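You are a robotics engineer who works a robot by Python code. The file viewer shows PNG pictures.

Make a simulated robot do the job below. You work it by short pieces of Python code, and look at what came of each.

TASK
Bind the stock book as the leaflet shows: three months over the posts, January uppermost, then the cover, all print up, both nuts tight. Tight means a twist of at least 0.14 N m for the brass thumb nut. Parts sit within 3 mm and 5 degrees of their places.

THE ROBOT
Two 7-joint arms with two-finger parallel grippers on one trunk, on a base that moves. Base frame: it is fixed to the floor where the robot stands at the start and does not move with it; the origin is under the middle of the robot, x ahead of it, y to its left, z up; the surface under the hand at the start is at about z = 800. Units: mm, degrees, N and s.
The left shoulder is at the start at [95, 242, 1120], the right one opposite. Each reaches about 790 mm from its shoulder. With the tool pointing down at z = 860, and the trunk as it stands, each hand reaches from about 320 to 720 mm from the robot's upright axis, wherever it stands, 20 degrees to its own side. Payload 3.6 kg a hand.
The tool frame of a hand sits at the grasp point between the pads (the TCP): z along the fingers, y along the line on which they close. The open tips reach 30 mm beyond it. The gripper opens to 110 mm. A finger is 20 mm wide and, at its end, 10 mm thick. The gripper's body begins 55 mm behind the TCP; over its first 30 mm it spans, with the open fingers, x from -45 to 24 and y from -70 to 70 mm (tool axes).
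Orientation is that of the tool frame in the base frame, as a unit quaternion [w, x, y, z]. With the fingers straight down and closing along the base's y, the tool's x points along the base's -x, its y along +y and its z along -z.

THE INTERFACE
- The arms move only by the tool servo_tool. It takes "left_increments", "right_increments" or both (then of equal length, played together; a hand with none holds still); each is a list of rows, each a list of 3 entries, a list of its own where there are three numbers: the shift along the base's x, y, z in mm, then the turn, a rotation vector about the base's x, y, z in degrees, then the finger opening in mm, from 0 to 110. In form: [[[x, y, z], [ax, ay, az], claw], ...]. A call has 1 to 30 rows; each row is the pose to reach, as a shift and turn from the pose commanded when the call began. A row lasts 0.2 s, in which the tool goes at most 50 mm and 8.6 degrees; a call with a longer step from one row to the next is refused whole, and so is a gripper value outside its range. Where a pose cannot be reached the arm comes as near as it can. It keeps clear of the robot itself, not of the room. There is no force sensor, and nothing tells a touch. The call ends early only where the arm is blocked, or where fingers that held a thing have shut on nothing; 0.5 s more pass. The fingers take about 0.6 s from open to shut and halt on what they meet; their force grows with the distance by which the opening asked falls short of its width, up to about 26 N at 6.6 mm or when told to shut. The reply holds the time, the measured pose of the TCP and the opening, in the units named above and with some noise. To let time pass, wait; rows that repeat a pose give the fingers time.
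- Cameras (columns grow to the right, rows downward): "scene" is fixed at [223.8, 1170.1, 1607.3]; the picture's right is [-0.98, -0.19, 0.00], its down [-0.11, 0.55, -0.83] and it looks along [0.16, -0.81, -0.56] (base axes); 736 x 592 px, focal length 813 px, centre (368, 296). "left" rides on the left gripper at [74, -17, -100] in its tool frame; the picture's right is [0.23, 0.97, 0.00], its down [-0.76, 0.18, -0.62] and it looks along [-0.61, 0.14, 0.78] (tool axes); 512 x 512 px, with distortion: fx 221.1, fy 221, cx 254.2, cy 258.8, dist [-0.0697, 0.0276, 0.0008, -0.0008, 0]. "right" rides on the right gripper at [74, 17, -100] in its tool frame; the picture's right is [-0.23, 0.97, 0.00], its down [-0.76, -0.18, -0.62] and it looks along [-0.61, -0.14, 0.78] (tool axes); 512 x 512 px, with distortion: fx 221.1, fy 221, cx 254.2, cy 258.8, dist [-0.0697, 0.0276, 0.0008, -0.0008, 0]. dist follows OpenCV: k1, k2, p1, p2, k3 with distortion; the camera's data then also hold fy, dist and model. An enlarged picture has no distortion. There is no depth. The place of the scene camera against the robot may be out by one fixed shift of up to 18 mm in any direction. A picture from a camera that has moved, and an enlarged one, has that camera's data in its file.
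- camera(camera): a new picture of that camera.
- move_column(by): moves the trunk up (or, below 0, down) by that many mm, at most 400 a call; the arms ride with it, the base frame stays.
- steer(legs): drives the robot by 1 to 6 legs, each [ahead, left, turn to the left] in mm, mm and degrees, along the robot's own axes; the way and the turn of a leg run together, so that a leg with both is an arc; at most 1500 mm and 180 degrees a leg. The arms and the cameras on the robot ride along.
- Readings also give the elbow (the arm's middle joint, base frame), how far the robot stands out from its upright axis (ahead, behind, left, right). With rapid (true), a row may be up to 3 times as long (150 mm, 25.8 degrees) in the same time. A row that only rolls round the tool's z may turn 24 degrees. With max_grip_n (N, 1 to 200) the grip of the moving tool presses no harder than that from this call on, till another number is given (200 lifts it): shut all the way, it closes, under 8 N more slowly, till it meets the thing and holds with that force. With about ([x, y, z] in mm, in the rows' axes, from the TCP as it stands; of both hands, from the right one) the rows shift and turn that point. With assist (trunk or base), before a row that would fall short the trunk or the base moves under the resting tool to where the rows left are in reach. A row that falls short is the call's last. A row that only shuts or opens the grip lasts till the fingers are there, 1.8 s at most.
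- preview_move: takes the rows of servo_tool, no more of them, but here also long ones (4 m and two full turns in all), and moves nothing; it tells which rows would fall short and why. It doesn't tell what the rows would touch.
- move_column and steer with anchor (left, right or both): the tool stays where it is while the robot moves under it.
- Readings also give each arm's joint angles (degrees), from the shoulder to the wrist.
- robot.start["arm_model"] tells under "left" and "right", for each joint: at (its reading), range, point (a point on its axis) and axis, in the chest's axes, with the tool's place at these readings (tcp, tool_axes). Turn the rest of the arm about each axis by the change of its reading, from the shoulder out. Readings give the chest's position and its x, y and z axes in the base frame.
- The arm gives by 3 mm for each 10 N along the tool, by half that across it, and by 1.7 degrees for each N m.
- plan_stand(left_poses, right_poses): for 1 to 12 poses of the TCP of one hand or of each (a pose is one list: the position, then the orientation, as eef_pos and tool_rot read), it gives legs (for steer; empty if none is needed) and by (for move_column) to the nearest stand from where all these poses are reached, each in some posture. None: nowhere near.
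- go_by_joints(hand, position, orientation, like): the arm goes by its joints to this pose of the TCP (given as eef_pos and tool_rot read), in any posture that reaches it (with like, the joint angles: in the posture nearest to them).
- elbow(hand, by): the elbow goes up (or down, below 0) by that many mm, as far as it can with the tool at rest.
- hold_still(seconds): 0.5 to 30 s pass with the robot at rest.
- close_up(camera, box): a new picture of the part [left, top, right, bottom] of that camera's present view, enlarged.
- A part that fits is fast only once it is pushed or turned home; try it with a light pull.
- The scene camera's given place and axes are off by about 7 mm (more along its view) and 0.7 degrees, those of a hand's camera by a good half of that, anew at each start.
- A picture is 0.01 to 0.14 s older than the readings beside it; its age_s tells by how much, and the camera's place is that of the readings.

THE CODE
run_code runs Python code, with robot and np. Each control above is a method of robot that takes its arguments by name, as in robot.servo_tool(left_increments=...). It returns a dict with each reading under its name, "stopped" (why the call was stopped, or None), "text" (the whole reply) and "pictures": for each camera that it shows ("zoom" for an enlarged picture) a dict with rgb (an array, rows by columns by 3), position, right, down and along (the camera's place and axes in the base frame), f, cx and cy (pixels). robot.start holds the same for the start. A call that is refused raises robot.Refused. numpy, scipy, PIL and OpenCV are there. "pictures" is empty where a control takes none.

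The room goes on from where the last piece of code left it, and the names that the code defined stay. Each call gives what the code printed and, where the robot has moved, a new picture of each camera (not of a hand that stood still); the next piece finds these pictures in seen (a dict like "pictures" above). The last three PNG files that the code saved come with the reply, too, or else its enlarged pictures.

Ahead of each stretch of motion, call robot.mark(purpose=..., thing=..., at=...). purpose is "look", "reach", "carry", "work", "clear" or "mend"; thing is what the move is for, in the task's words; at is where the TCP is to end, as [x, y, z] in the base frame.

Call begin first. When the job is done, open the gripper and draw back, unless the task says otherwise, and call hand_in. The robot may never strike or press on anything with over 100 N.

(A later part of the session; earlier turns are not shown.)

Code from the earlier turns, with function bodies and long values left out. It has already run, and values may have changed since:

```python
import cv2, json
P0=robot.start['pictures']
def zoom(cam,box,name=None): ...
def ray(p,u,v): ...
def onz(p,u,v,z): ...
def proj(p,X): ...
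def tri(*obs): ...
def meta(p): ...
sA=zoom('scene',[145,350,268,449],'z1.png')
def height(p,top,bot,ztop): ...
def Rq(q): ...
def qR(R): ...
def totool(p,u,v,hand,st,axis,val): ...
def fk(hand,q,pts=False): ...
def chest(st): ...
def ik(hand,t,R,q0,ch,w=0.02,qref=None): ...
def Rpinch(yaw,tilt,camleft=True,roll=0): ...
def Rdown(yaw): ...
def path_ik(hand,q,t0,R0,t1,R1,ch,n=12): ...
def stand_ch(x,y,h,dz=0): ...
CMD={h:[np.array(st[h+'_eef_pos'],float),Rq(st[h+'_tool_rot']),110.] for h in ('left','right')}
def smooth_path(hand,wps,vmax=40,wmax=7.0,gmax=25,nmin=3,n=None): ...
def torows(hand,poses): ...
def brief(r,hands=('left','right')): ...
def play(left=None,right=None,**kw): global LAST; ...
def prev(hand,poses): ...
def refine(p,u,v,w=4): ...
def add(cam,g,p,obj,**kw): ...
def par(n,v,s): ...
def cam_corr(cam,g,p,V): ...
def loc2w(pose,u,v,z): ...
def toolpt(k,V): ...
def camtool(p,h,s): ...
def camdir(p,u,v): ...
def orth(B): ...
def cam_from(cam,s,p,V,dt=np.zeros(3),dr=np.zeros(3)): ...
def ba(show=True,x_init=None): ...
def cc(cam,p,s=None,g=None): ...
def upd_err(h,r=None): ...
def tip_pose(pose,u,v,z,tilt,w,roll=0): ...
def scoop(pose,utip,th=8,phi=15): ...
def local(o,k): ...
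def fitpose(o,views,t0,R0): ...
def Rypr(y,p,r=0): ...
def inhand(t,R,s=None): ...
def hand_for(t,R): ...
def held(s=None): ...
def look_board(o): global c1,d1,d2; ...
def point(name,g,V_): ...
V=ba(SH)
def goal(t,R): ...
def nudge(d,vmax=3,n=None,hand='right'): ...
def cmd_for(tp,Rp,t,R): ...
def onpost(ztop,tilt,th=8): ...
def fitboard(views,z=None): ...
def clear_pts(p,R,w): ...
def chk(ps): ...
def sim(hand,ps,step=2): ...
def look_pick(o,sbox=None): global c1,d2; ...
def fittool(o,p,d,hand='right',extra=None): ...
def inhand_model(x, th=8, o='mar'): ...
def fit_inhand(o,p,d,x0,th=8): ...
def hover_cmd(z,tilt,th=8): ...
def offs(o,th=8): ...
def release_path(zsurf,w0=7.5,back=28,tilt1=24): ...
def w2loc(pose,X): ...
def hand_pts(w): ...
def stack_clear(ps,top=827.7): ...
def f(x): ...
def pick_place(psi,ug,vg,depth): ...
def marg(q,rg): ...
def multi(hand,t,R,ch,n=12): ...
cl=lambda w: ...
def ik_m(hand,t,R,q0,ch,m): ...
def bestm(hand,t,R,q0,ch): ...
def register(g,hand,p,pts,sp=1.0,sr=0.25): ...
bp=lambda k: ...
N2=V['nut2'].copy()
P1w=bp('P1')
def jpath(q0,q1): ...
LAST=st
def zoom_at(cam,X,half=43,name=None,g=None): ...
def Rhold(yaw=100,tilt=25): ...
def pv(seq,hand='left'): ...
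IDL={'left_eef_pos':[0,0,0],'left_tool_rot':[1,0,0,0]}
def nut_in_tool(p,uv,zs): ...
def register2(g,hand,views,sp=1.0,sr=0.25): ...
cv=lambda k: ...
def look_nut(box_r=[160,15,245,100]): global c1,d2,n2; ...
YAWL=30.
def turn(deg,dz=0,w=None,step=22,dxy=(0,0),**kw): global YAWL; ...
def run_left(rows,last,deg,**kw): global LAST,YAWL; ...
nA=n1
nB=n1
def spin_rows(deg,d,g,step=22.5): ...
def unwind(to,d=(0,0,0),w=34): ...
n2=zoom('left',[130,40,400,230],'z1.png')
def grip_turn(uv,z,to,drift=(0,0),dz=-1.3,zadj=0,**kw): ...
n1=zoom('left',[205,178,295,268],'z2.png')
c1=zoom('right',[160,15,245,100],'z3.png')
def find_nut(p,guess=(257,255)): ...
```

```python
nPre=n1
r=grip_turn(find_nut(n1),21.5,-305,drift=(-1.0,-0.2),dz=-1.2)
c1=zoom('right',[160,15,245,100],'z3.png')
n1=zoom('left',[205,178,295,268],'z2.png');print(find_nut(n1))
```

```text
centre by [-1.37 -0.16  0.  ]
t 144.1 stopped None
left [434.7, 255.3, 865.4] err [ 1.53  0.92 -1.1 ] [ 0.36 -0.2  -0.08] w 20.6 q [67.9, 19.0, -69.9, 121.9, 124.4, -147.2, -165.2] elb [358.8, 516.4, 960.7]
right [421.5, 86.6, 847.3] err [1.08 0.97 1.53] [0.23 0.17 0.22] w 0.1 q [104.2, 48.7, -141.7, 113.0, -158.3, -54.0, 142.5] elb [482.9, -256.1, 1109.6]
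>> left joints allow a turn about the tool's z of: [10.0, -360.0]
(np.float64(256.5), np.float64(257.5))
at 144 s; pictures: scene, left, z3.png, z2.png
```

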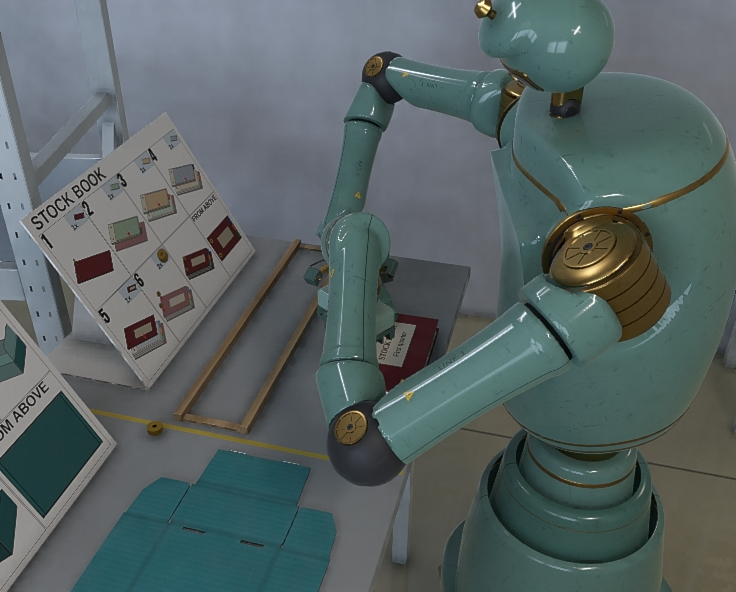

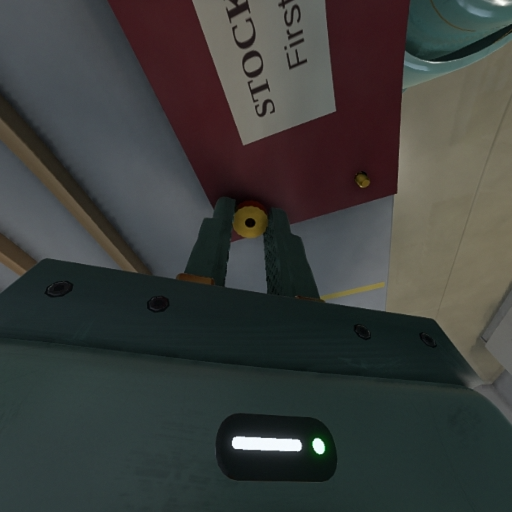

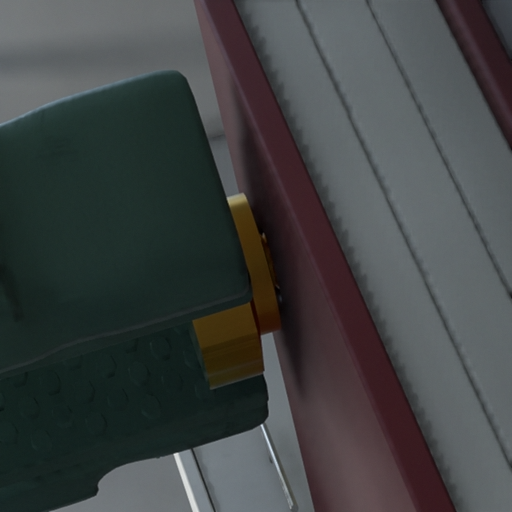

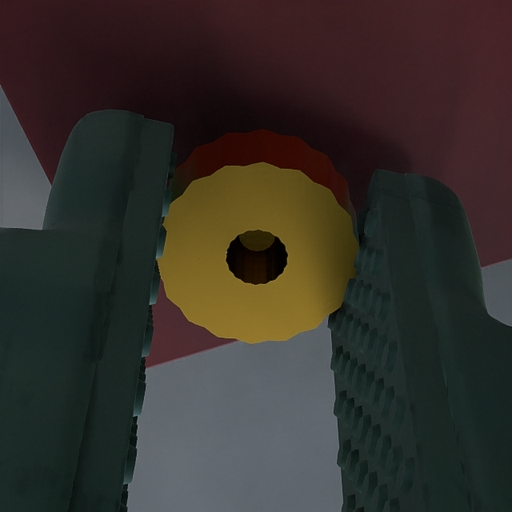

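```python
from scipy.ndimage import map_coordinates as mc
def knurl(p,uv=None,z=21.5,show=False):
    uv=uv or find_nut(p);CT=cam_from('left',IDL,p,V);X=onz(CT,*uv,z)
    g=cv2.GaussianBlur(p['rgb'][:,:,1].astype(float)-0.5*p['rgb'][:,:,2],(0,0),0.8)
    th=np.radians(np.r_[np.arange(-54,54,1.),np.arange(126,234,1.)]);rs=np.arange(9.8,12,0.04);out=[]
    for t in th:
        c=proj(CT,X+np.c_[rs*np.cos(t),rs*np.sin(t),0*rs])-0.5;pr=np.abs(np.diff(mc(g,[c[:,1],c[:,0]],order=1)))**3
        out.append((pr*(rs[1:]+rs[:-1])/2).sum()/pr.sum())
    out=np.array(out)
    for s in (slice(0,108),slice(108,216)): out[s]-=np.polyval(np.polyfit(th[s],out[s],2),th[s])
    if show: print({N:round(abs((out*np.exp(-1j*N*th)).mean()),3) for N in (16,18,20,22,24)})
    c=(out*np.exp(-1j*20*th)).mean();return round(float((-np.degrees(np.angle(c))/20)%18),1),round(abs(c),3)
print(knurl(nPre,show=True),knurl(n1,show=True),knurl(nA),knurl(nB))
r=unwind(45,(0.3,0,0.2))
n1=zoom('left',[205,178,295,268],'z2.png');print(find_nut(n1),knurl(n1))
```

```text
{16: np.float64(0.046), 18: np.float64(0.085), 20: np.float64(0.042), 22: np.float64(0.012), 24: np.float64(0.01)}
{16: np.float64(0.047), 18: np.float64(0.086), 20: np.float64(0.042), 22: np.float64(0.013), 24: np.float64(0.01)}
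(7.4, np.float64(0.042)) (9.8, np.float64(0.042)) (9.7, np.float64(0.054)) (6.7, np.float64(0.042))
t 149.0 stopped None
left [433.5, 254.3, 867.6] err [ 0.03 -0.08  0.9 ] [0.   0.   0.18] w 34.5 q [110.7, 18.5, -111.0, 121.7, 111.6, -83.2, 159.3] elb [402.7, 526.3, 1155.3]
right [421.6, 86.5, 847.3] err [1.18 0.87 1.53] [0.23 0.17 0.22] w 0.1 q [104.4, 48.8, -141.7, 113.1, -158.4, -54.0, 142.6] elb [482.9, -256.1, 1109.6]
>> left joints allow a turn about the tool's z of: [360.0, -50.0]
(np.float64(261.5), np.float64(262.5)) (1.0, np.float64(0.042))
at 149 s; pictures: scene, left, z2.png
```

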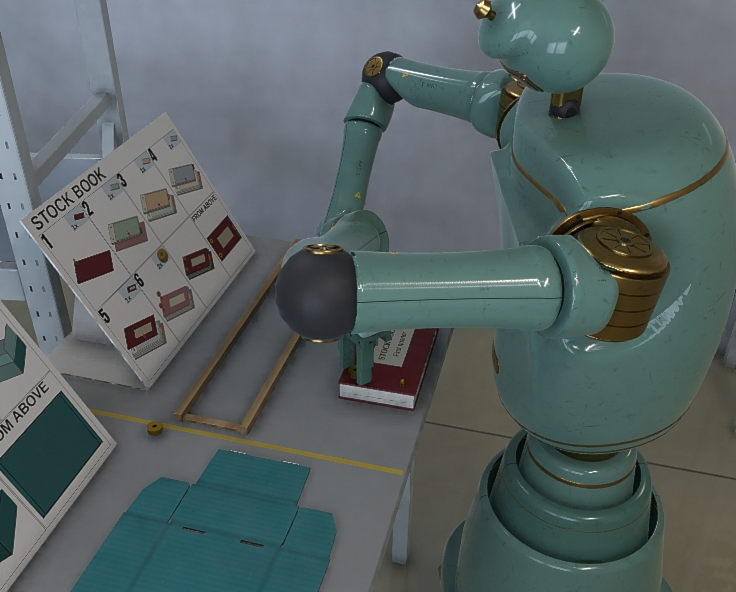

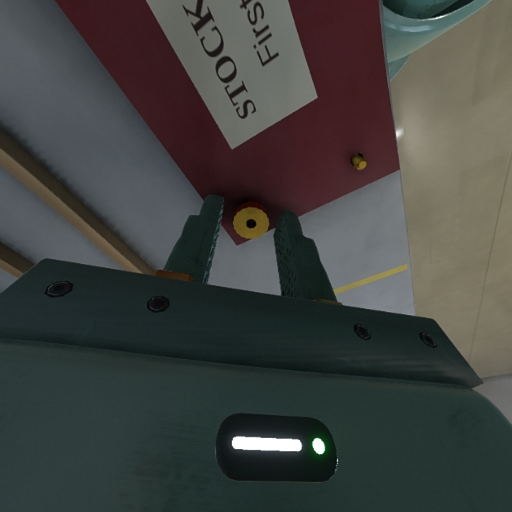

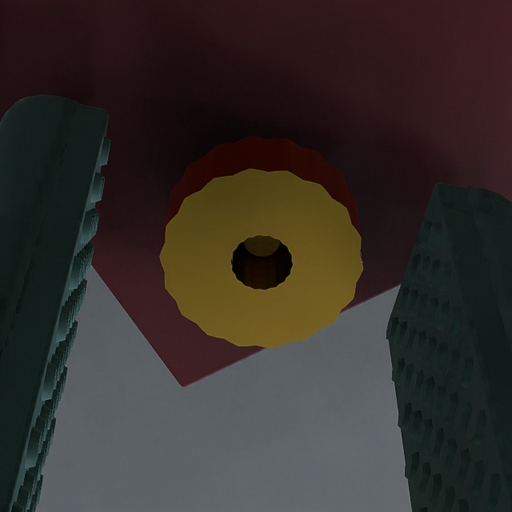

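```python
def knurl(p,uv=None,z=21.5):
    uv=uv or find_nut(p);CT=cam_from('left',IDL,p,V);X=onz(CT,*uv,z)
    g=cv2.GaussianBlur(p['rgb'][:,:,1].astype(float)-0.5*p['rgb'][:,:,2],(0,0),0.8)
    th=np.radians(np.r_[np.arange(-50,50,1.),np.arange(130,230,1.)]);rs=np.arange(9.8,12,0.04);out=[]
    for t in th:
        c=proj(CT,X+np.c_[rs*np.cos(t),rs*np.sin(t),0*rs])-0.5;pr=np.abs(np.diff(mc(g,[c[:,1],c[:,0]],order=1)))**3
        out.append((pr*(rs[1:]+rs[:-1])/2).sum()/pr.sum())
    out=np.array(out)
    for s in (slice(0,100),slice(100,200)): out[s]-=np.polyval(np.polyfit(th[s],out[s],2),th[s])
    c=(out*np.exp(-1j*18*th)).mean();return round(float((-np.degrees(np.angle(c))/18)%20),1),round(float(abs(c)),3)
def state(tag=''):
    global n1,c1
    n1=zoom('left',[205,178,295,268],'z2.png');c1=zoom('right',RBOX,'z3.png');uv=find_nut(n1);k=knurl(n1,uv);print(tag,'yaw',YAWL,'nut',np.array(uv),'knurl',k);return k[0]
RBOX=[160,15,245,100]
k0=knurl(n1)[0];print(k0)
r=grip_turn(find_nut(n1),21.5,-165,drift=(-0.3,0),dz=-0.7)
k1=state()
```

```text
0.9
centre by [-0.13  0.78  0.  ]
t 152.7 stopped None
left [436.0, 254.3, 865.3] err [ 2.96 -0.86 -0.7 ] [0.08 0.24 0.17] w 20.7 q [86.7, 22.3, -87.9, 121.5, 114.6, -115.7, -39.8] elb [389.3, 539.8, 1043.9]
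right [421.8, 86.3, 847.3] err [1.38 0.67 1.53] [0.24 0.15 0.06] w 0.1 q [104.6, 48.8, -141.8, 113.2, -158.4, -53.9, 142.6] elb [482.9, -256.1, 1109.6]
>> left joints allow a turn about the tool's z of: [150.0, -260.0]
 yaw -165.0 nut [255.5 267.5] knurl (0.4, 0.077)
at 153 s; pictures: scene, left, z2.png, z3.png
```

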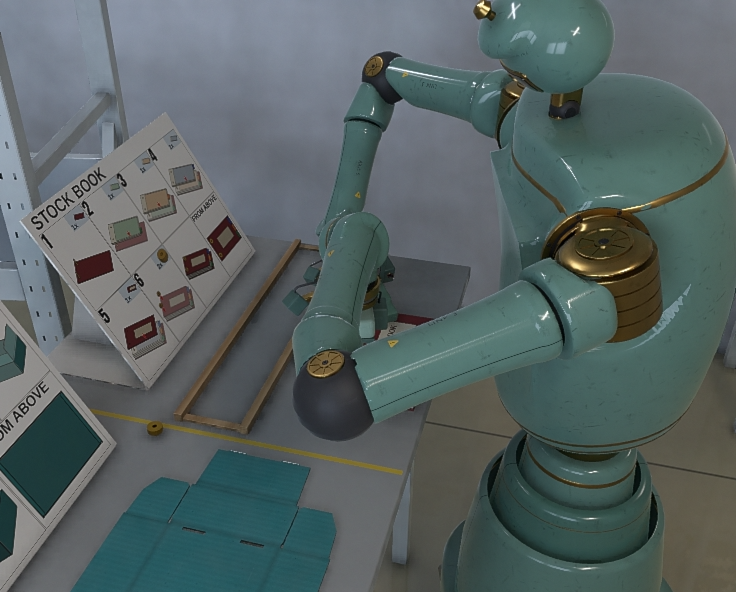

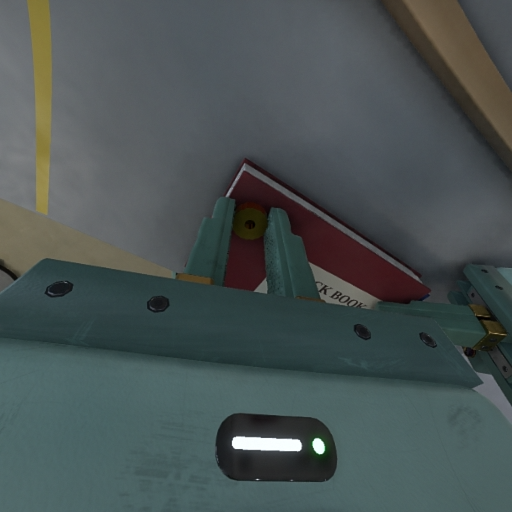

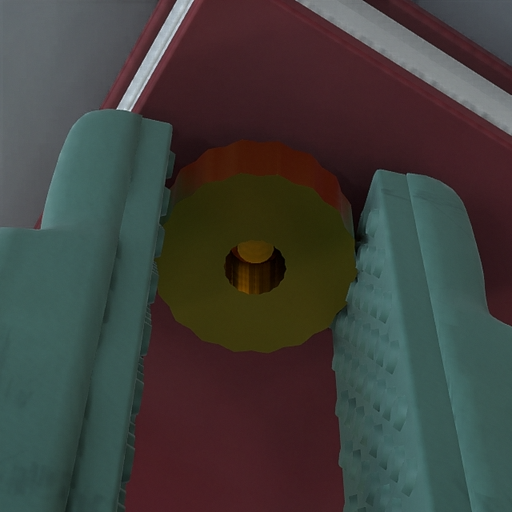

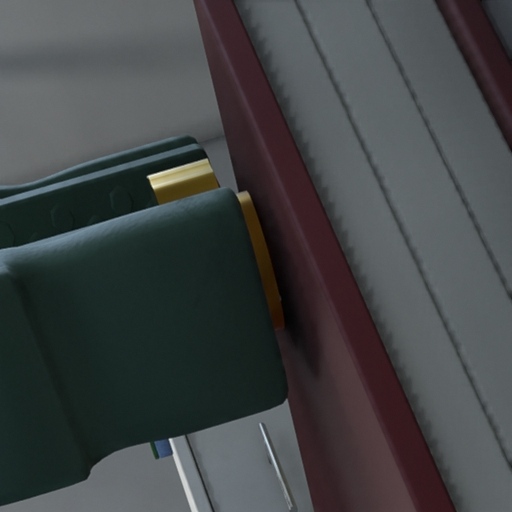

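```python
def wrap20(x): return (x+10)%20-10
for i in range(3):
    r=turn(-47,-0.12)
    k2=state();s=wrap20(k2-k1);print('slip',s);k1=k2
    if abs(s)>2.5 or r['stopped']: break
```

```text
t 153.9 stopped None
left [435.6, 254.5, 865.2] err [ 2.56 -0.66 -0.68] [ 0.03  0.11 -0.05] w 20.7 q [80.3, 22.0, -82.1, 121.7, 115.9, -124.2, -83.6] elb [380.3, 538.8, 1014.6]
right [421.8, 86.6, 847.2] err [1.38 0.97 1.43] [0.24 0.15 0.06] w 0.1 q [104.2, 48.7, -141.6, 112.9, -158.3, -54.0, 142.5] elb [482.9, -256.1, 1109.6]
>> left joints allow a turn about the tool's z of: [110.0, -270.0]
 yaw -212.0 nut [255.5 267.5] knurl (19.9, 0.087)
slip -0.5
t 155.3 stopped None
left [435.8, 254.1, 865.0] err [ 2.76 -1.06 -0.76] [ 0.23  0.1  -0.13] w 20.7 q [74.6, 20.9, -76.4, 121.7, 119.0, -133.9, -126.3] elb [372.4, 528.6, 985.8]
right [421.8, 86.4, 847.3] err [1.38 0.77 1.53] [0.24 0.15 0.06] w 0.1 q [104.4, 48.8, -141.7, 113.1, -158.3, -53.9, 142.6] elb [482.9, -256.1, 1109.6]
>> left joints allow a turn about the tool's z of: [60.0, -320.0]
 yaw -259.0 nut [255.5 267.5] knurl (0.0, 0.08)
slip 0.10000000000000142
t 156.6 stopped None
left [432.5, 256.0, 863.8] err [-0.54  0.84 -1.84] [-0.05  0.1  -0.1 ] w 20.7 q [68.4, 19.3, -70.3, 121.9, 123.8, -145.5, -167.3] elb [363.0, 518.7, 959.5]
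right [421.7, 86.7, 847.3] err [1.28 1.07 1.53] [0.24 0.15 0.06] w 0.1 q [104.5, 48.9, -141.7, 113.3, -158.4, -53.8, 142.6] elb [482.9, -256.1, 1109.6]
>> left joints allow a turn about the tool's z of: [10.0, -360.0]
 yaw -306.0 nut [255.5 266.5] knurl (19.8, 0.086)
slip -0.1999999999999993
at 157 s; pictures: scene, left, z2.png, z3.png
```

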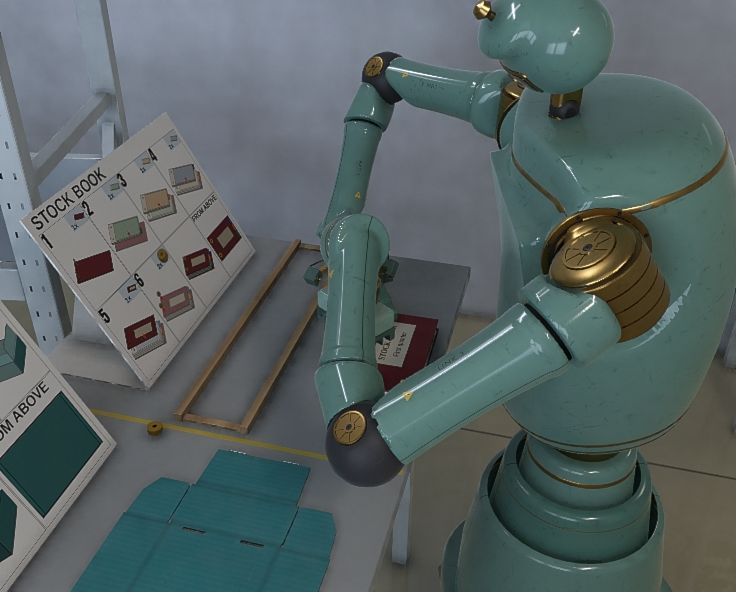

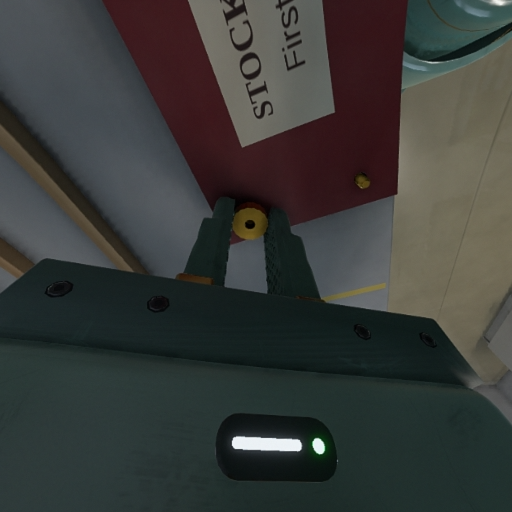

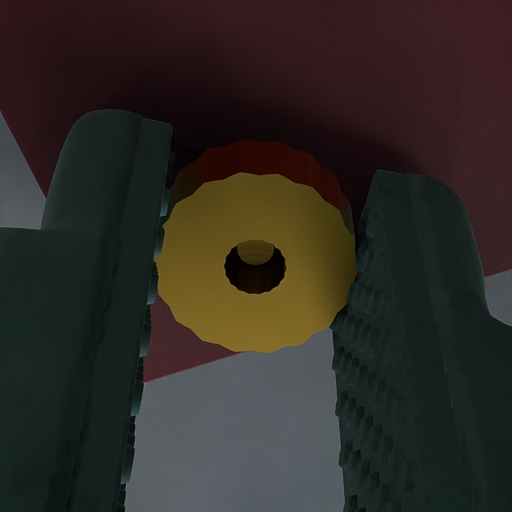

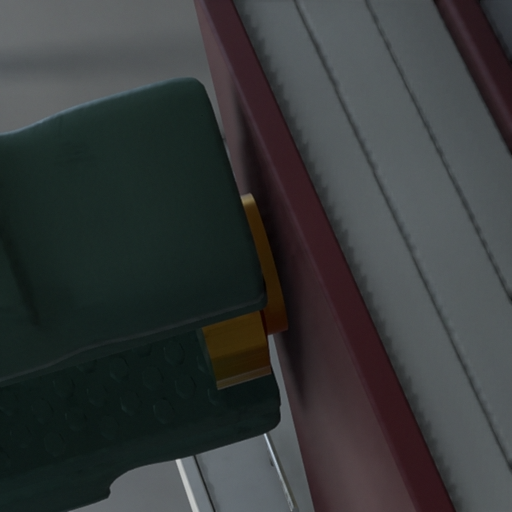

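```python
r=unwind(-10,(0,0,0.9))
k1=state('open')
r=grip_turn(find_nut(n1),21.5,YAWL-47,dz=-0.1)
k2=state();s=wrap20(k2-k1);print('slip',s);k1=k2
for i in range(4):
    if abs(s)>2.5 or r['stopped']: break
    r=turn(-47,-0.1)
    k2=state();s=wrap20(k2-k1);print('slip',s);k1=k2
```

```text
t 160.7 stopped None
left [432.8, 255.3, 866.7] err [-0.24  0.14  0.16] [-0.01 -0.11  0.13] w 34.0 q [104.9, 20.4, -105.6, 121.9, 111.3, -90.9, 107.3] elb [405.1, 534.6, 1129.0]
right [421.7, 86.6, 847.3] err [1.28 0.97 1.53] [0.24 0.15 0.06] w 0.1 q [104.2, 48.7, -141.6, 113.0, -158.3, -54.0, 142.5] elb [482.9, -256.1, 1109.6]
>> left joints allow a turn about the tool's z of: [310.0, -70.0]
open yaw -10.0 nut [262.5 254.5] knurl (16.2, 0.084)
centre by [-0.41  0.62  0.  ]
t 162.7 stopped None
left [432.5, 255.2, 867.2] err [-0.13 -0.58  0.76] [-0.16 -0.05 -0.13] w 20.9 q [99.4, 21.6, -100.5, 121.9, 111.7, -97.9, 62.2] elb [399.4, 539.0, 1100.5]
right [421.6, 86.5, 847.3] err [1.18 0.87 1.53] [0.23 0.17 0.22] w 0.1 q [104.2, 48.7, -141.7, 112.9, -158.3, -54.1, 142.5] elb [482.6, -254.3, 1105.4]
>> left joints allow a turn about the tool's z of: [260.0, -120.0]
 yaw -57.0 nut [256.5 252.5] knurl (16.0, 0.073)
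slip -0.1999999999999993
t 164.0 stopped None
left [431.7, 256.3, 866.5] err [-0.93  0.52  0.16] [-0.32  0.04  0.1 ] w 20.6 q [94.5, 22.7, -95.3, 122.3, 112.7, -104.7, 17.3] elb [397.6, 545.1, 1076.9]
right [421.6, 86.6, 847.3] err [1.18 0.97 1.53] [0.23 0.17 0.22] w 0.1 q [104.6, 48.9, -141.8, 113.3, -158.4, -53.9, 142.7] elb [486.1, -254.4, 1106.9]
>> left joints allow a turn about the tool's z of: [220.0, -200.0]
 yaw -104.0 nut [255.5 260.5] knurl (9.5, 0.086)
slip -6.5
at 164 s; pictures: scene, left, z2.png, z3.png
```

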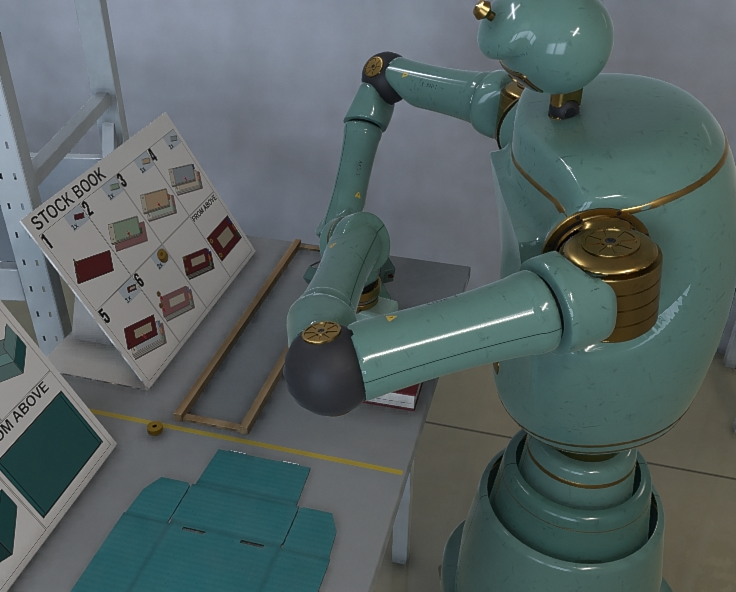

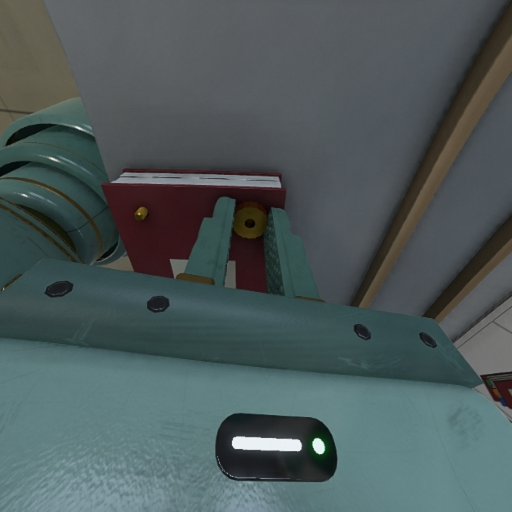

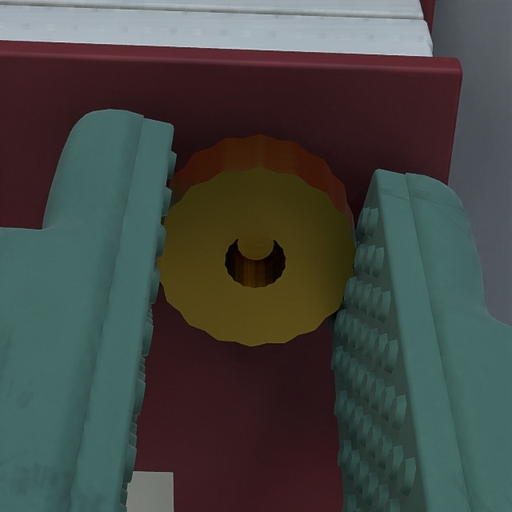

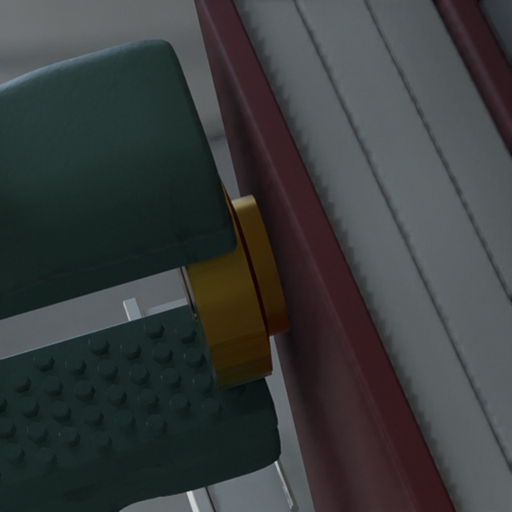

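```python
r=turn(-15,0)
k2=state();print('knurl change',(k2-k1)%20-20);k1=k2
before=zoom('left',[90,120,330,300])
```

```text
t 164.9 stopped None
left [432.2, 256.0, 866.5] err [-0.43  0.22  0.16] [-0.02  0.26  0.18] w 20.3 q [93.2, 22.5, -94.0, 121.9, 113.3, -106.7, 3.2] elb [395.7, 544.0, 1071.7]
right [421.7, 86.5, 847.3] err [1.28 0.87 1.53] [0.24 0.15 0.06] w 0.1 q [104.6, 48.9, -141.8, 113.3, -158.4, -53.9, 142.7] elb [486.1, -254.4, 1106.9]
>> left joints allow a turn about the tool's z of: [200.0, -180.0]
 yaw -119.0 nut [254.5 261.5] knurl (6.4, 0.099)
knurl change -3.1000000000000014
at 165 s; pictures: scene, left, z2.png, z3.png
```

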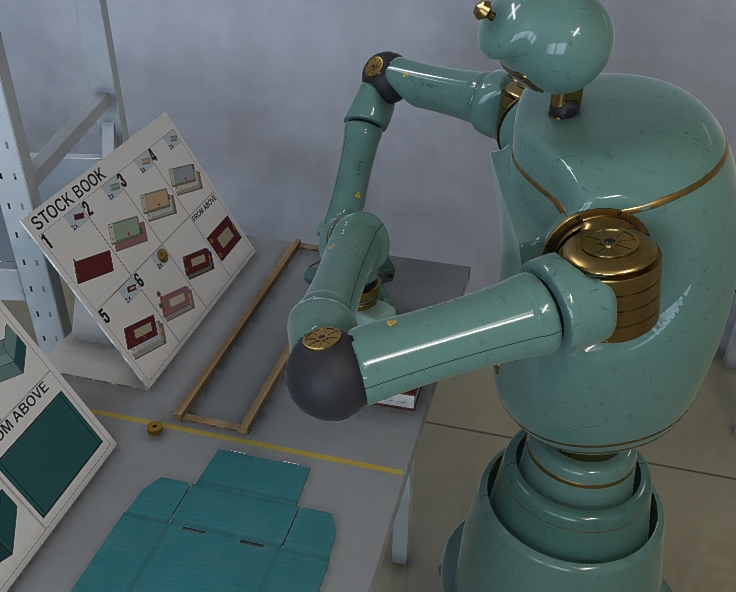

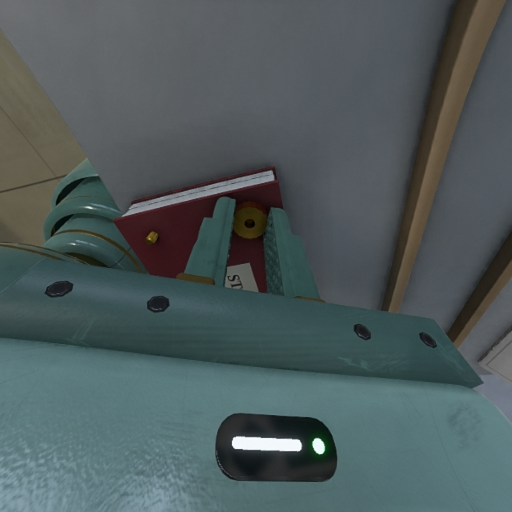

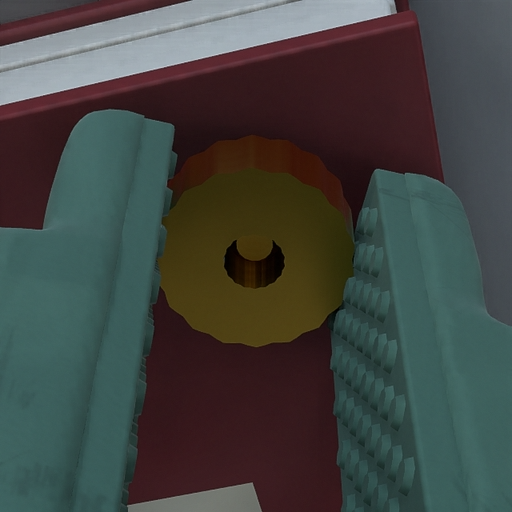

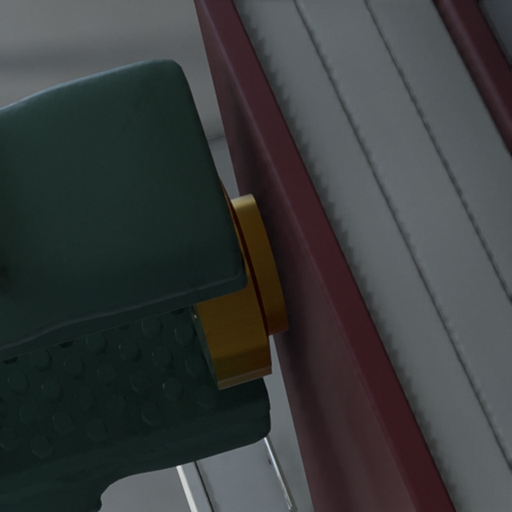

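```python
def tighten(maxn,step=16):
    global k1,r
    for i in range(maxn):
        r=turn(-step,0)
        k2=state();s=(k1-k2+2)%20-2;k1=k2;print('   lag',round(s,1),'of',step,'w',r['left_gripper_width'])
        if s>0.7*step or r['stopped']: return True
    return False
import io,contextlib
def quiet(f,*a,**k):
    b=io.StringIO()
    with contextlib.redirect_stdout(b): out=f(*a,**k)
    print('\n'.join(l for l in b.getvalue().split('\n') if not l.startswith(('right ','>> left joints'))));return out
print(quiet(tighten,3))
```

```text
t 165.8 stopped None
left [432.2, 255.8, 866.5] err [-0.43  0.02  0.16] [0.06 0.15 0.39] w 20.3 q [90.5, 22.6, -91.6, 121.9, 113.5, -110.3, -11.3] elb [391.8, 542.3, 1060.6]
 yaw -135.0 nut [254.5 261.5] knurl (6.1, 0.095)
   lag 0.3 of 16 w 20.3
t 166.6 stopped None
left [433.5, 255.3, 866.8] err [ 0.87 -0.48  0.46] [ 0.03 -0.11  0.43] w 20.3 q [88.9, 22.6, -90.1, 122.0, 113.7, -112.5, -26.4] elb [391.5, 540.8, 1052.8]
 yaw -151.0 nut [254.5 260.5] knurl (5.3, 0.089)
   lag 0.8 of 16 w 20.3
t 167.5 stopped None
left [433.2, 255.1, 866.8] err [ 0.57 -0.68  0.46] [-0.07 -0.35  0.1 ] w 20.3 q [87.3, 22.6, -88.6, 122.2, 113.9, -114.7, -41.7] elb [390.5, 542.8, 1047.4]
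 yaw -167.0 nut [255.5 258.5] knurl (4.1, 0.088)
   lag 1.2 of 16 w 20.3

False
at 167 s; pictures: scene, left, z2.png, z3.png
```

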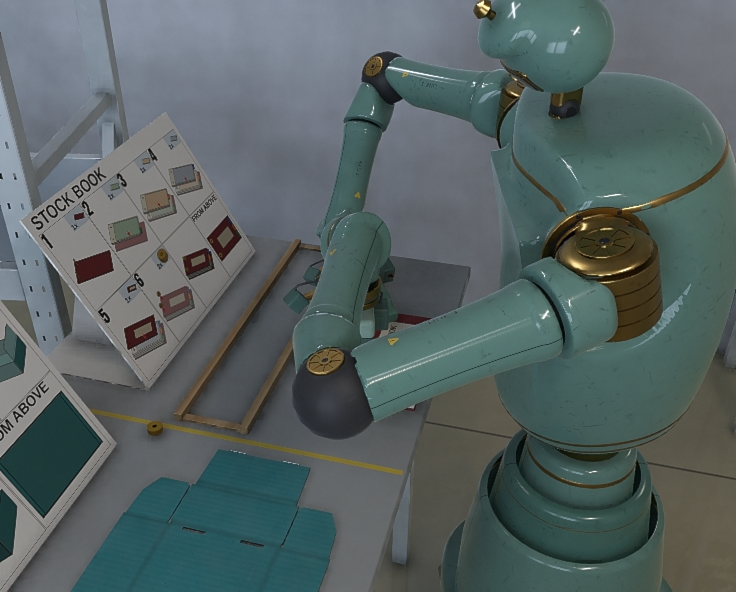

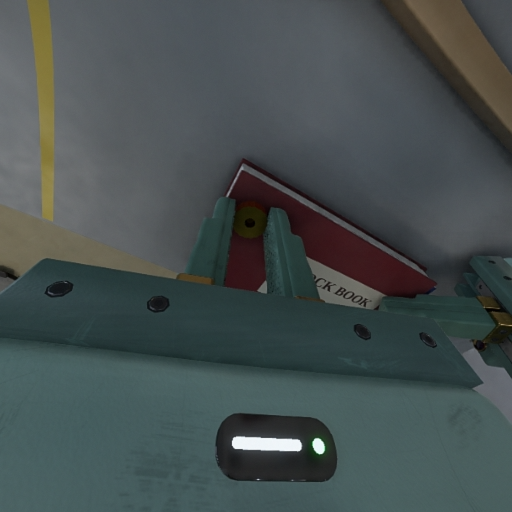

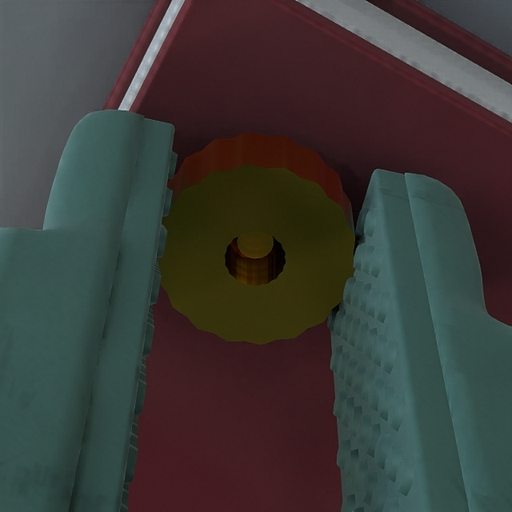

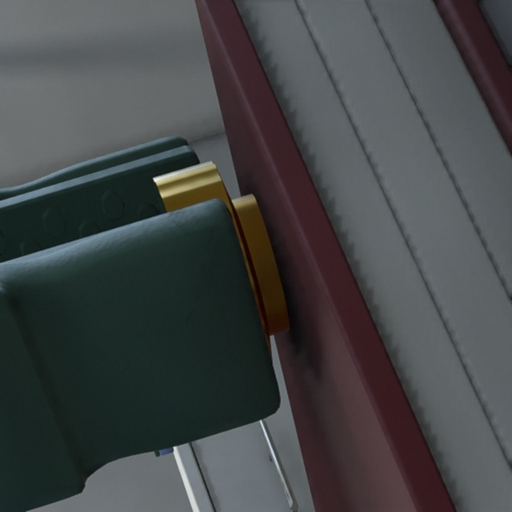

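```python
print(quiet(tighten,3))
```

```text
t 168.5 stopped None
left [433.2, 255.0, 866.7] err [ 0.57 -0.78  0.36] [-0.12 -0.11  0.36] w 20.3 q [84.8, 22.5, -86.1, 122.1, 114.8, -118.2, -56.2] elb [385.3, 540.4, 1033.5]
 yaw -183.0 nut [255.5 257.5] knurl (3.2, 0.085)
   lag 0.9 of 16 w 20.3
t 169.6 stopped None
left [433.8, 254.9, 866.7] err [ 1.17 -0.88  0.36] [-0.02 -0.11  0.36] w 20.3 q [83.2, 22.3, -84.5, 121.9, 115.4, -120.6, -71.4] elb [384.1, 538.2, 1026.8]
 yaw -199.0 nut [255.5 258.5] knurl (2.5, 0.084)
   lag 0.7 of 16 w 20.3
t 170.6 stopped None
left [433.3, 255.3, 866.6] err [ 0.67 -0.48  0.26] [-0.11  0.03  0.2 ] w 20.8 q [80.5, 22.2, -81.6, 122.3, 116.4, -124.6, -85.9] elb [381.3, 537.8, 1014.6]
 yaw -215.0 nut [255.5 255.5] knurl (0.4, 0.086)
   lag 2.1 of 16 w 20.8

False
at 171 s; pictures: scene, left, z2.png, z3.png
```

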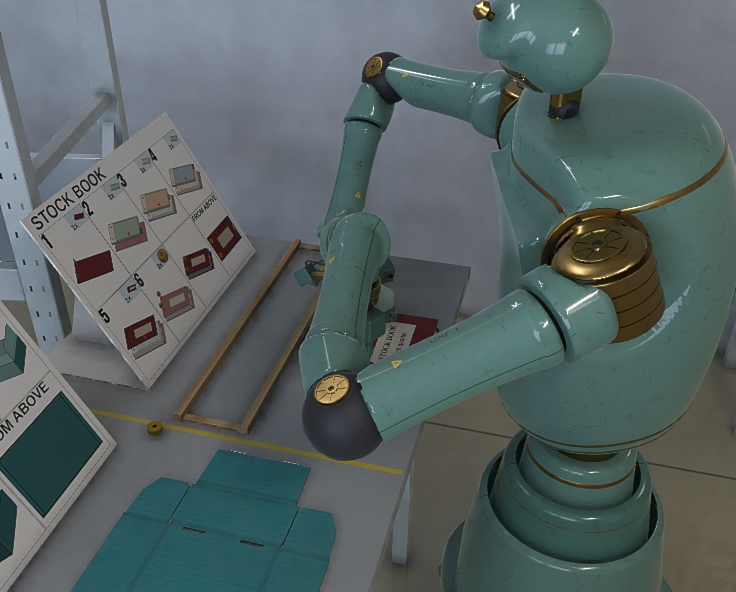

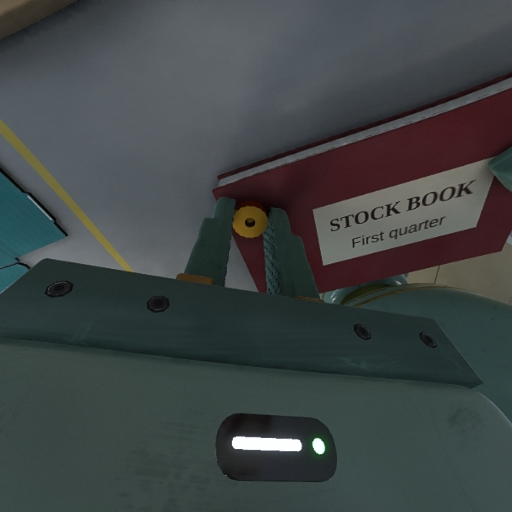

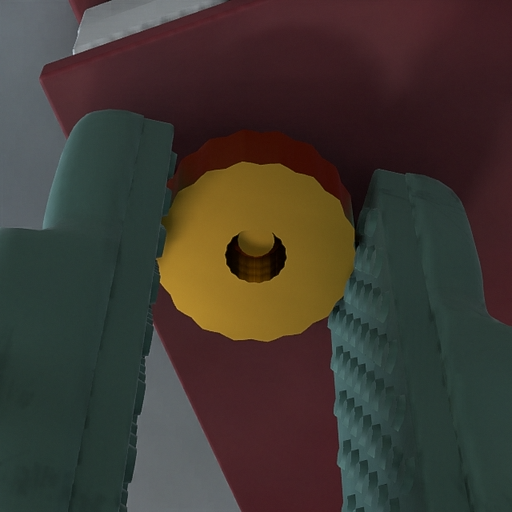

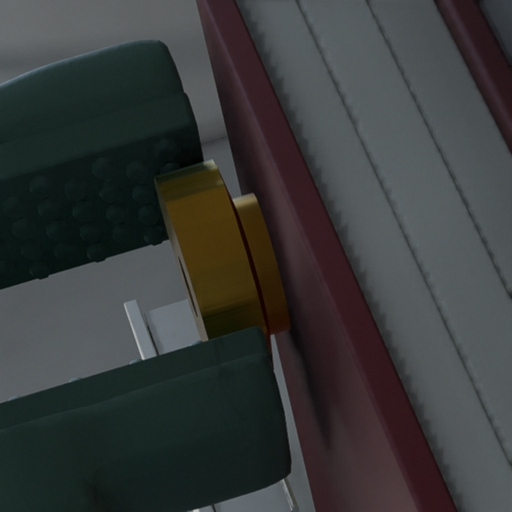

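```python
cS=c1
print(quiet(tighten,2))
```

```text
t 171.4 stopped None
left [433.3, 255.4, 866.5] err [ 0.67 -0.38  0.16] [0.05 0.1  0.33] w 21.3 q [79.0, 21.8, -80.2, 122.0, 117.4, -127.2, -100.7] elb [377.1, 536.4, 1005.7]
 yaw -231.0 nut [256.5 254.5] knurl (5.5, 0.086)
   lag 14.9 of 16 w 21.3

True
at 171 s; pictures: scene, left, z2.png, z3.png
```

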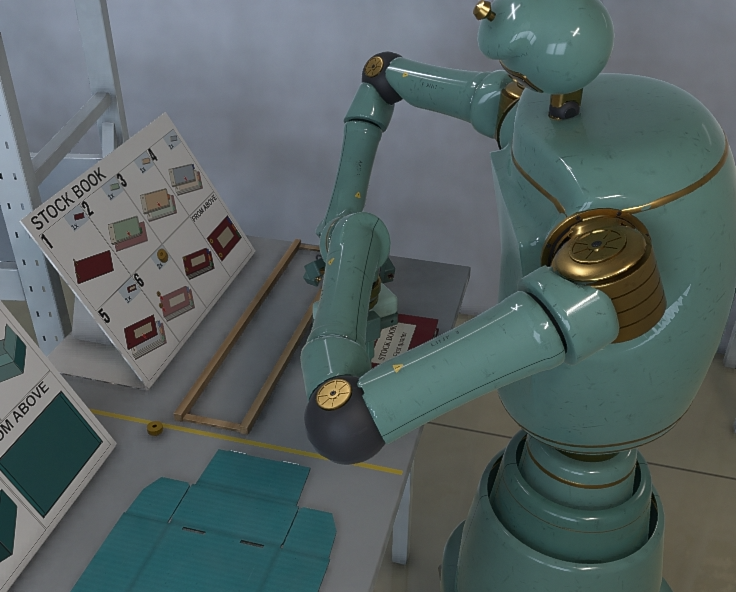

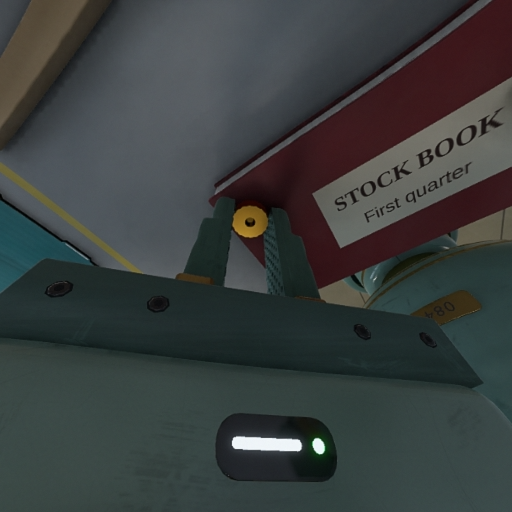

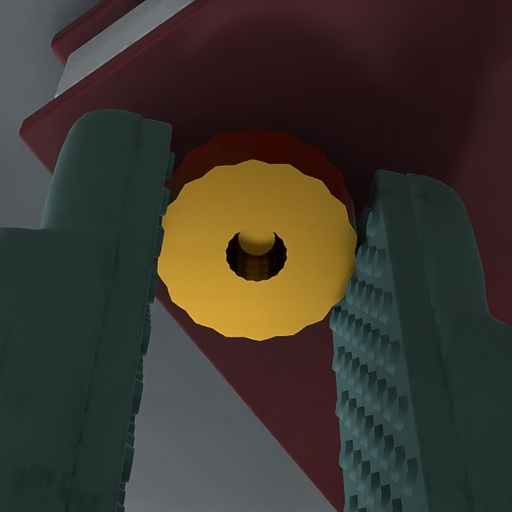

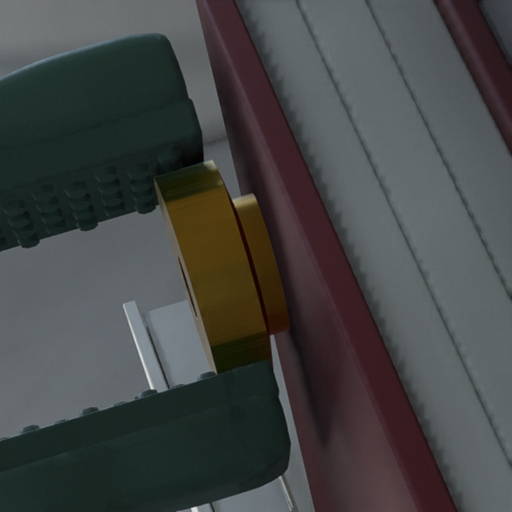

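```python
bA=zoom('left',[300,60,510,270]);sA_=LAST
robot.mark(purpose='clear',thing='brass thumb nut',at=CMD['left'][0].tolist())
r=quiet(run_left,[[[0,0,0],[0,0,0],36]],(CMD['left'][0],CMD['left'][1],36),0)
bB=zoom('left',[300,60,510,270])
def spring(bA,bB,z=34):
    g0=cv2.cvtColor(bA['rgb'],cv2.COLOR_RGB2GRAY);g1=cv2.cvtColor(bB['rgb'],cv2.COLOR_RGB2GRAY)
    m=cv2.dilate((cv2.blur(g0,(15,15))>0.8*np.percentile(g0,97)).astype(np.uint8),np.ones((25,25)))
    p0=cv2.goodFeaturesToTrack(g0,200,0.05,6,mask=m);p1,ok,_=cv2.calcOpticalFlowPyrLK(g0,g1,p0,None)
    CT=cam_from('left',IDL,bA,V);A=np.array([onz(CT,*p,z)[:2] for p in p0[ok==1]]);B=np.array([onz(CT,*p,z)[:2] for p in p1[ok==1]])
    M,inl=cv2.estimateAffinePartial2D(A,B,ransacReprojThreshold=0.15);print('n',len(A),inl.sum(),'turn',np.degrees(np.arctan2(M[1,0],M[0,0])),'shift',M[:,2],'scale',np.hypot(M[0,0],M[1,0]))
spring(bA,bB)
SA=cc('scene',sA);print('rail end',onz(SA,171,376,814),onz(SA,215,383,814),'other leaflet',onz(cc('scene',P0['scene']),116,445,803))
p0=CMD['left'][0]
ps=smooth_path('left',[(p0+[4,2,24],Rdown(YAWL+14),38),([560,330,905],Rdown(-160),38),([680,392,890],Rdown(-100),38),([N2[0],N2[1],862],Rdown(-90),38)],vmax=22,wmax=7.3)
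if prev('left',ps) and len(ps)<=30:
    robot.mark(purpose='reach',thing='second brass thumb nut',at=[N2[0],N2[1],834])
    r=play(left=ps);YAWL=-90.
    n1=zoom('left',[205,160,295,250],'z2.png');print(proj(cc('left',n1),N2))
    d2=zoom('scene',[320,310,443,409],'z1.png')
    c1=zoom('right',[165,35,270,150],'z3.png')
```

```text
t 171.9 stopped None
left [433.2, 255.6, 864.7] err [ 0.57 -0.18 -1.64] [ 0.05  0.1  -0.08] w 35.8 q [78.9, 21.8, -80.2, 122.0, 117.3, -127.3, -101.1] elb [379.0, 538.4, 1004.6]

n 116 111 turn -1.5903409515342708 shift [-0.   -0.19] scale 1.0048284402765537
rail end [672.75 365.18 814.  ] [661.6  365.36 814.  ] other leaflet [730.23 431.46 803.  ]
26 every row is in reach
t 177.6 stopped None
left [689.7, 394.7, 862.1] err [1.04 0.32 0.1 ] [-0.16 -0.16 -0.16] w 39.0 q [92.6, 12.4, -84.4, 49.8, 113.9, -104.9, -31.7] elb [418.7, 494.2, 1072.2]
>> left joints allow a turn about the tool's z of: [140.0, -210.0]
[[249.23 248.63]]
at 178 s; pictures: scene, left, z2.png, z1.png, z3.png
```

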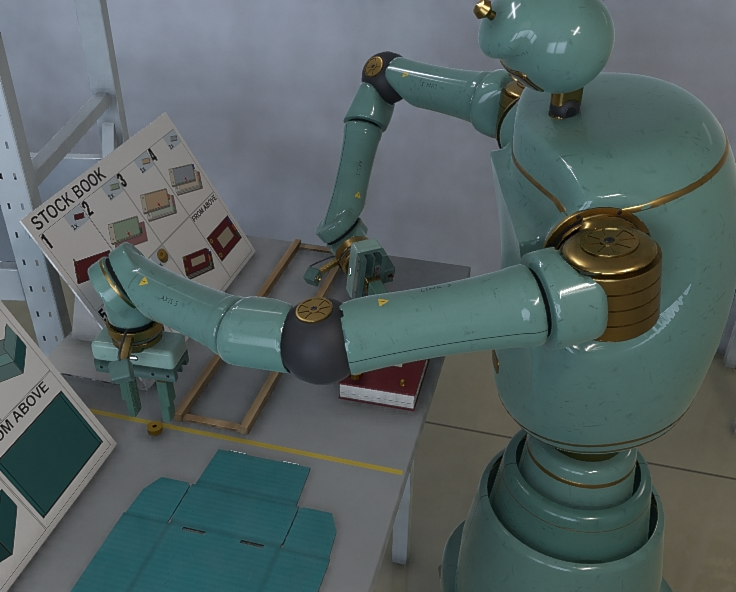

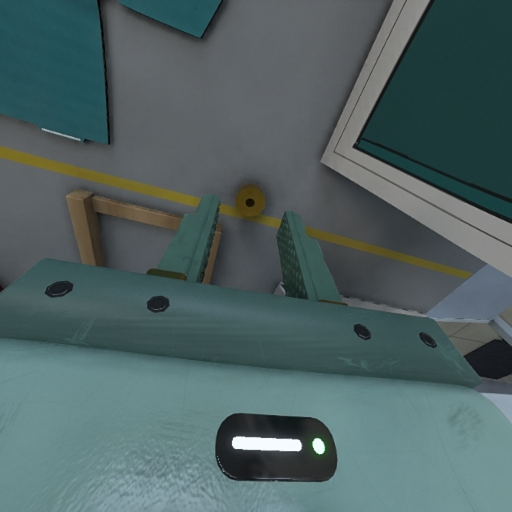

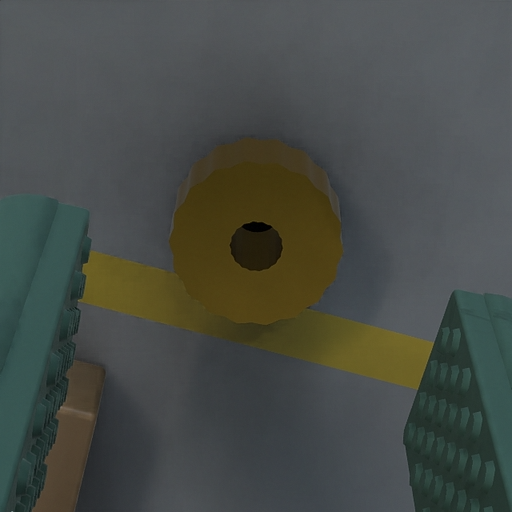

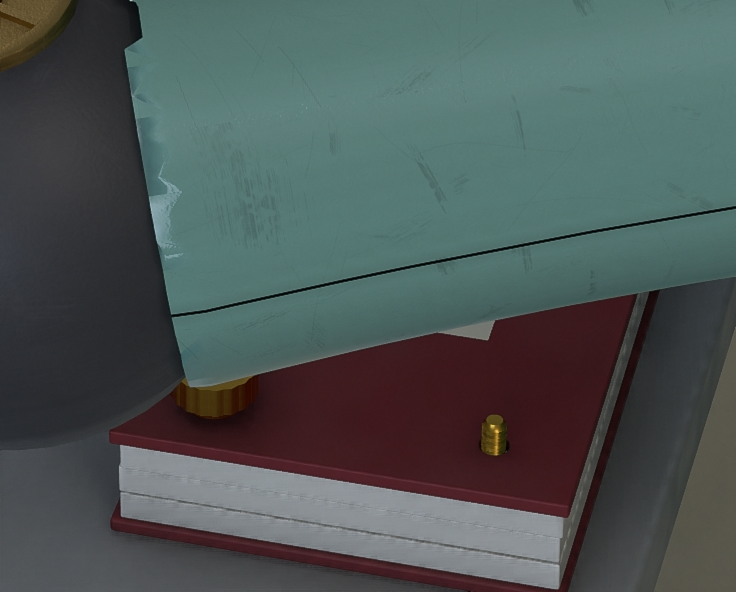

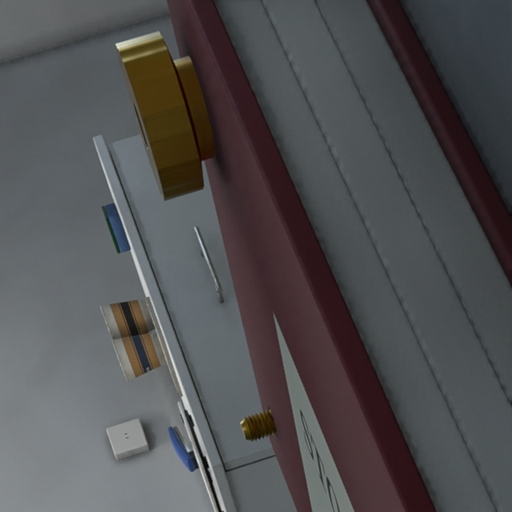

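```python
nut_in_tool(n1,(256.5,246),(48,49,50,51))
X=onz(cam_from('left',IDL,n1,V),256.5,246,49.5);d=CMD['left'][1]@np.array([X[0],X[1],0]);d[2]=-27
p1=CMD['left'][0]+d
r=play(left=smooth_path('left',[(p1,CMD['left'][1],34)],vmax=9))
n1=zoom('left',[205,178,295,268],'z2.png');uv=find_nut(n1);print(uv);nut_in_tool(n1,uv,(21,22,23,24))
d2=zoom_at('scene',N2,half=50,name='z1.png')
t=np.array(LAST['left_eef_pos']);R=Rq(LAST['left_tool_rot']);w=LAST['left_gripper_width']/2+0.5
print(proj(cc('scene',d2),[N2]+[t+R@np.array([9.58,s*w,28.75]) for s in (1,-1)]))
```

```text
[ 1.24 -0.53 48.  ] box [168.24 159.04] [344.63 325.53]
[ 0.8  -0.45 49.  ] box [168.84 159.66] [344.03 325.01]
[ 0.36 -0.36 50.  ] box [169.44 160.27] [343.43 324.49]
[-0.07 -0.27 51.  ] box [170.03 160.88] [342.84 323.99]
t 178.8 stopped None
left [690.1, 393.7, 834.3] err [ 1.84 -1.27 -0.7 ] [-0.16  0.16 -0.16] w 33.0 q [89.9, 11.2, -84.3, 47.1, 110.9, -101.7, -34.5] elb [418.1, 486.1, 1061.7]
>> left joints allow a turn about the tool's z of: [140.0, -210.0]
(np.float64(248.5), np.float64(253.5))
[ 0.57 -1.01 21.  ] box [145.64 157.5 ] [351.11 340.08]
[ 0.02 -0.91 22.  ] box [146.51 158.35] [350.25 339.39]
[-0.52 -0.8  23.  ] box [147.36 159.18] [349.4  338.71]
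[-1.06 -0.7  24.  ] box [148.2 160. ] [348.56 338.04]
[[368.06 296.16]
 [283.41 331.22]
 [418.77 351.78]]
at 179 s; pictures: scene, left, z2.png, z1.png
```

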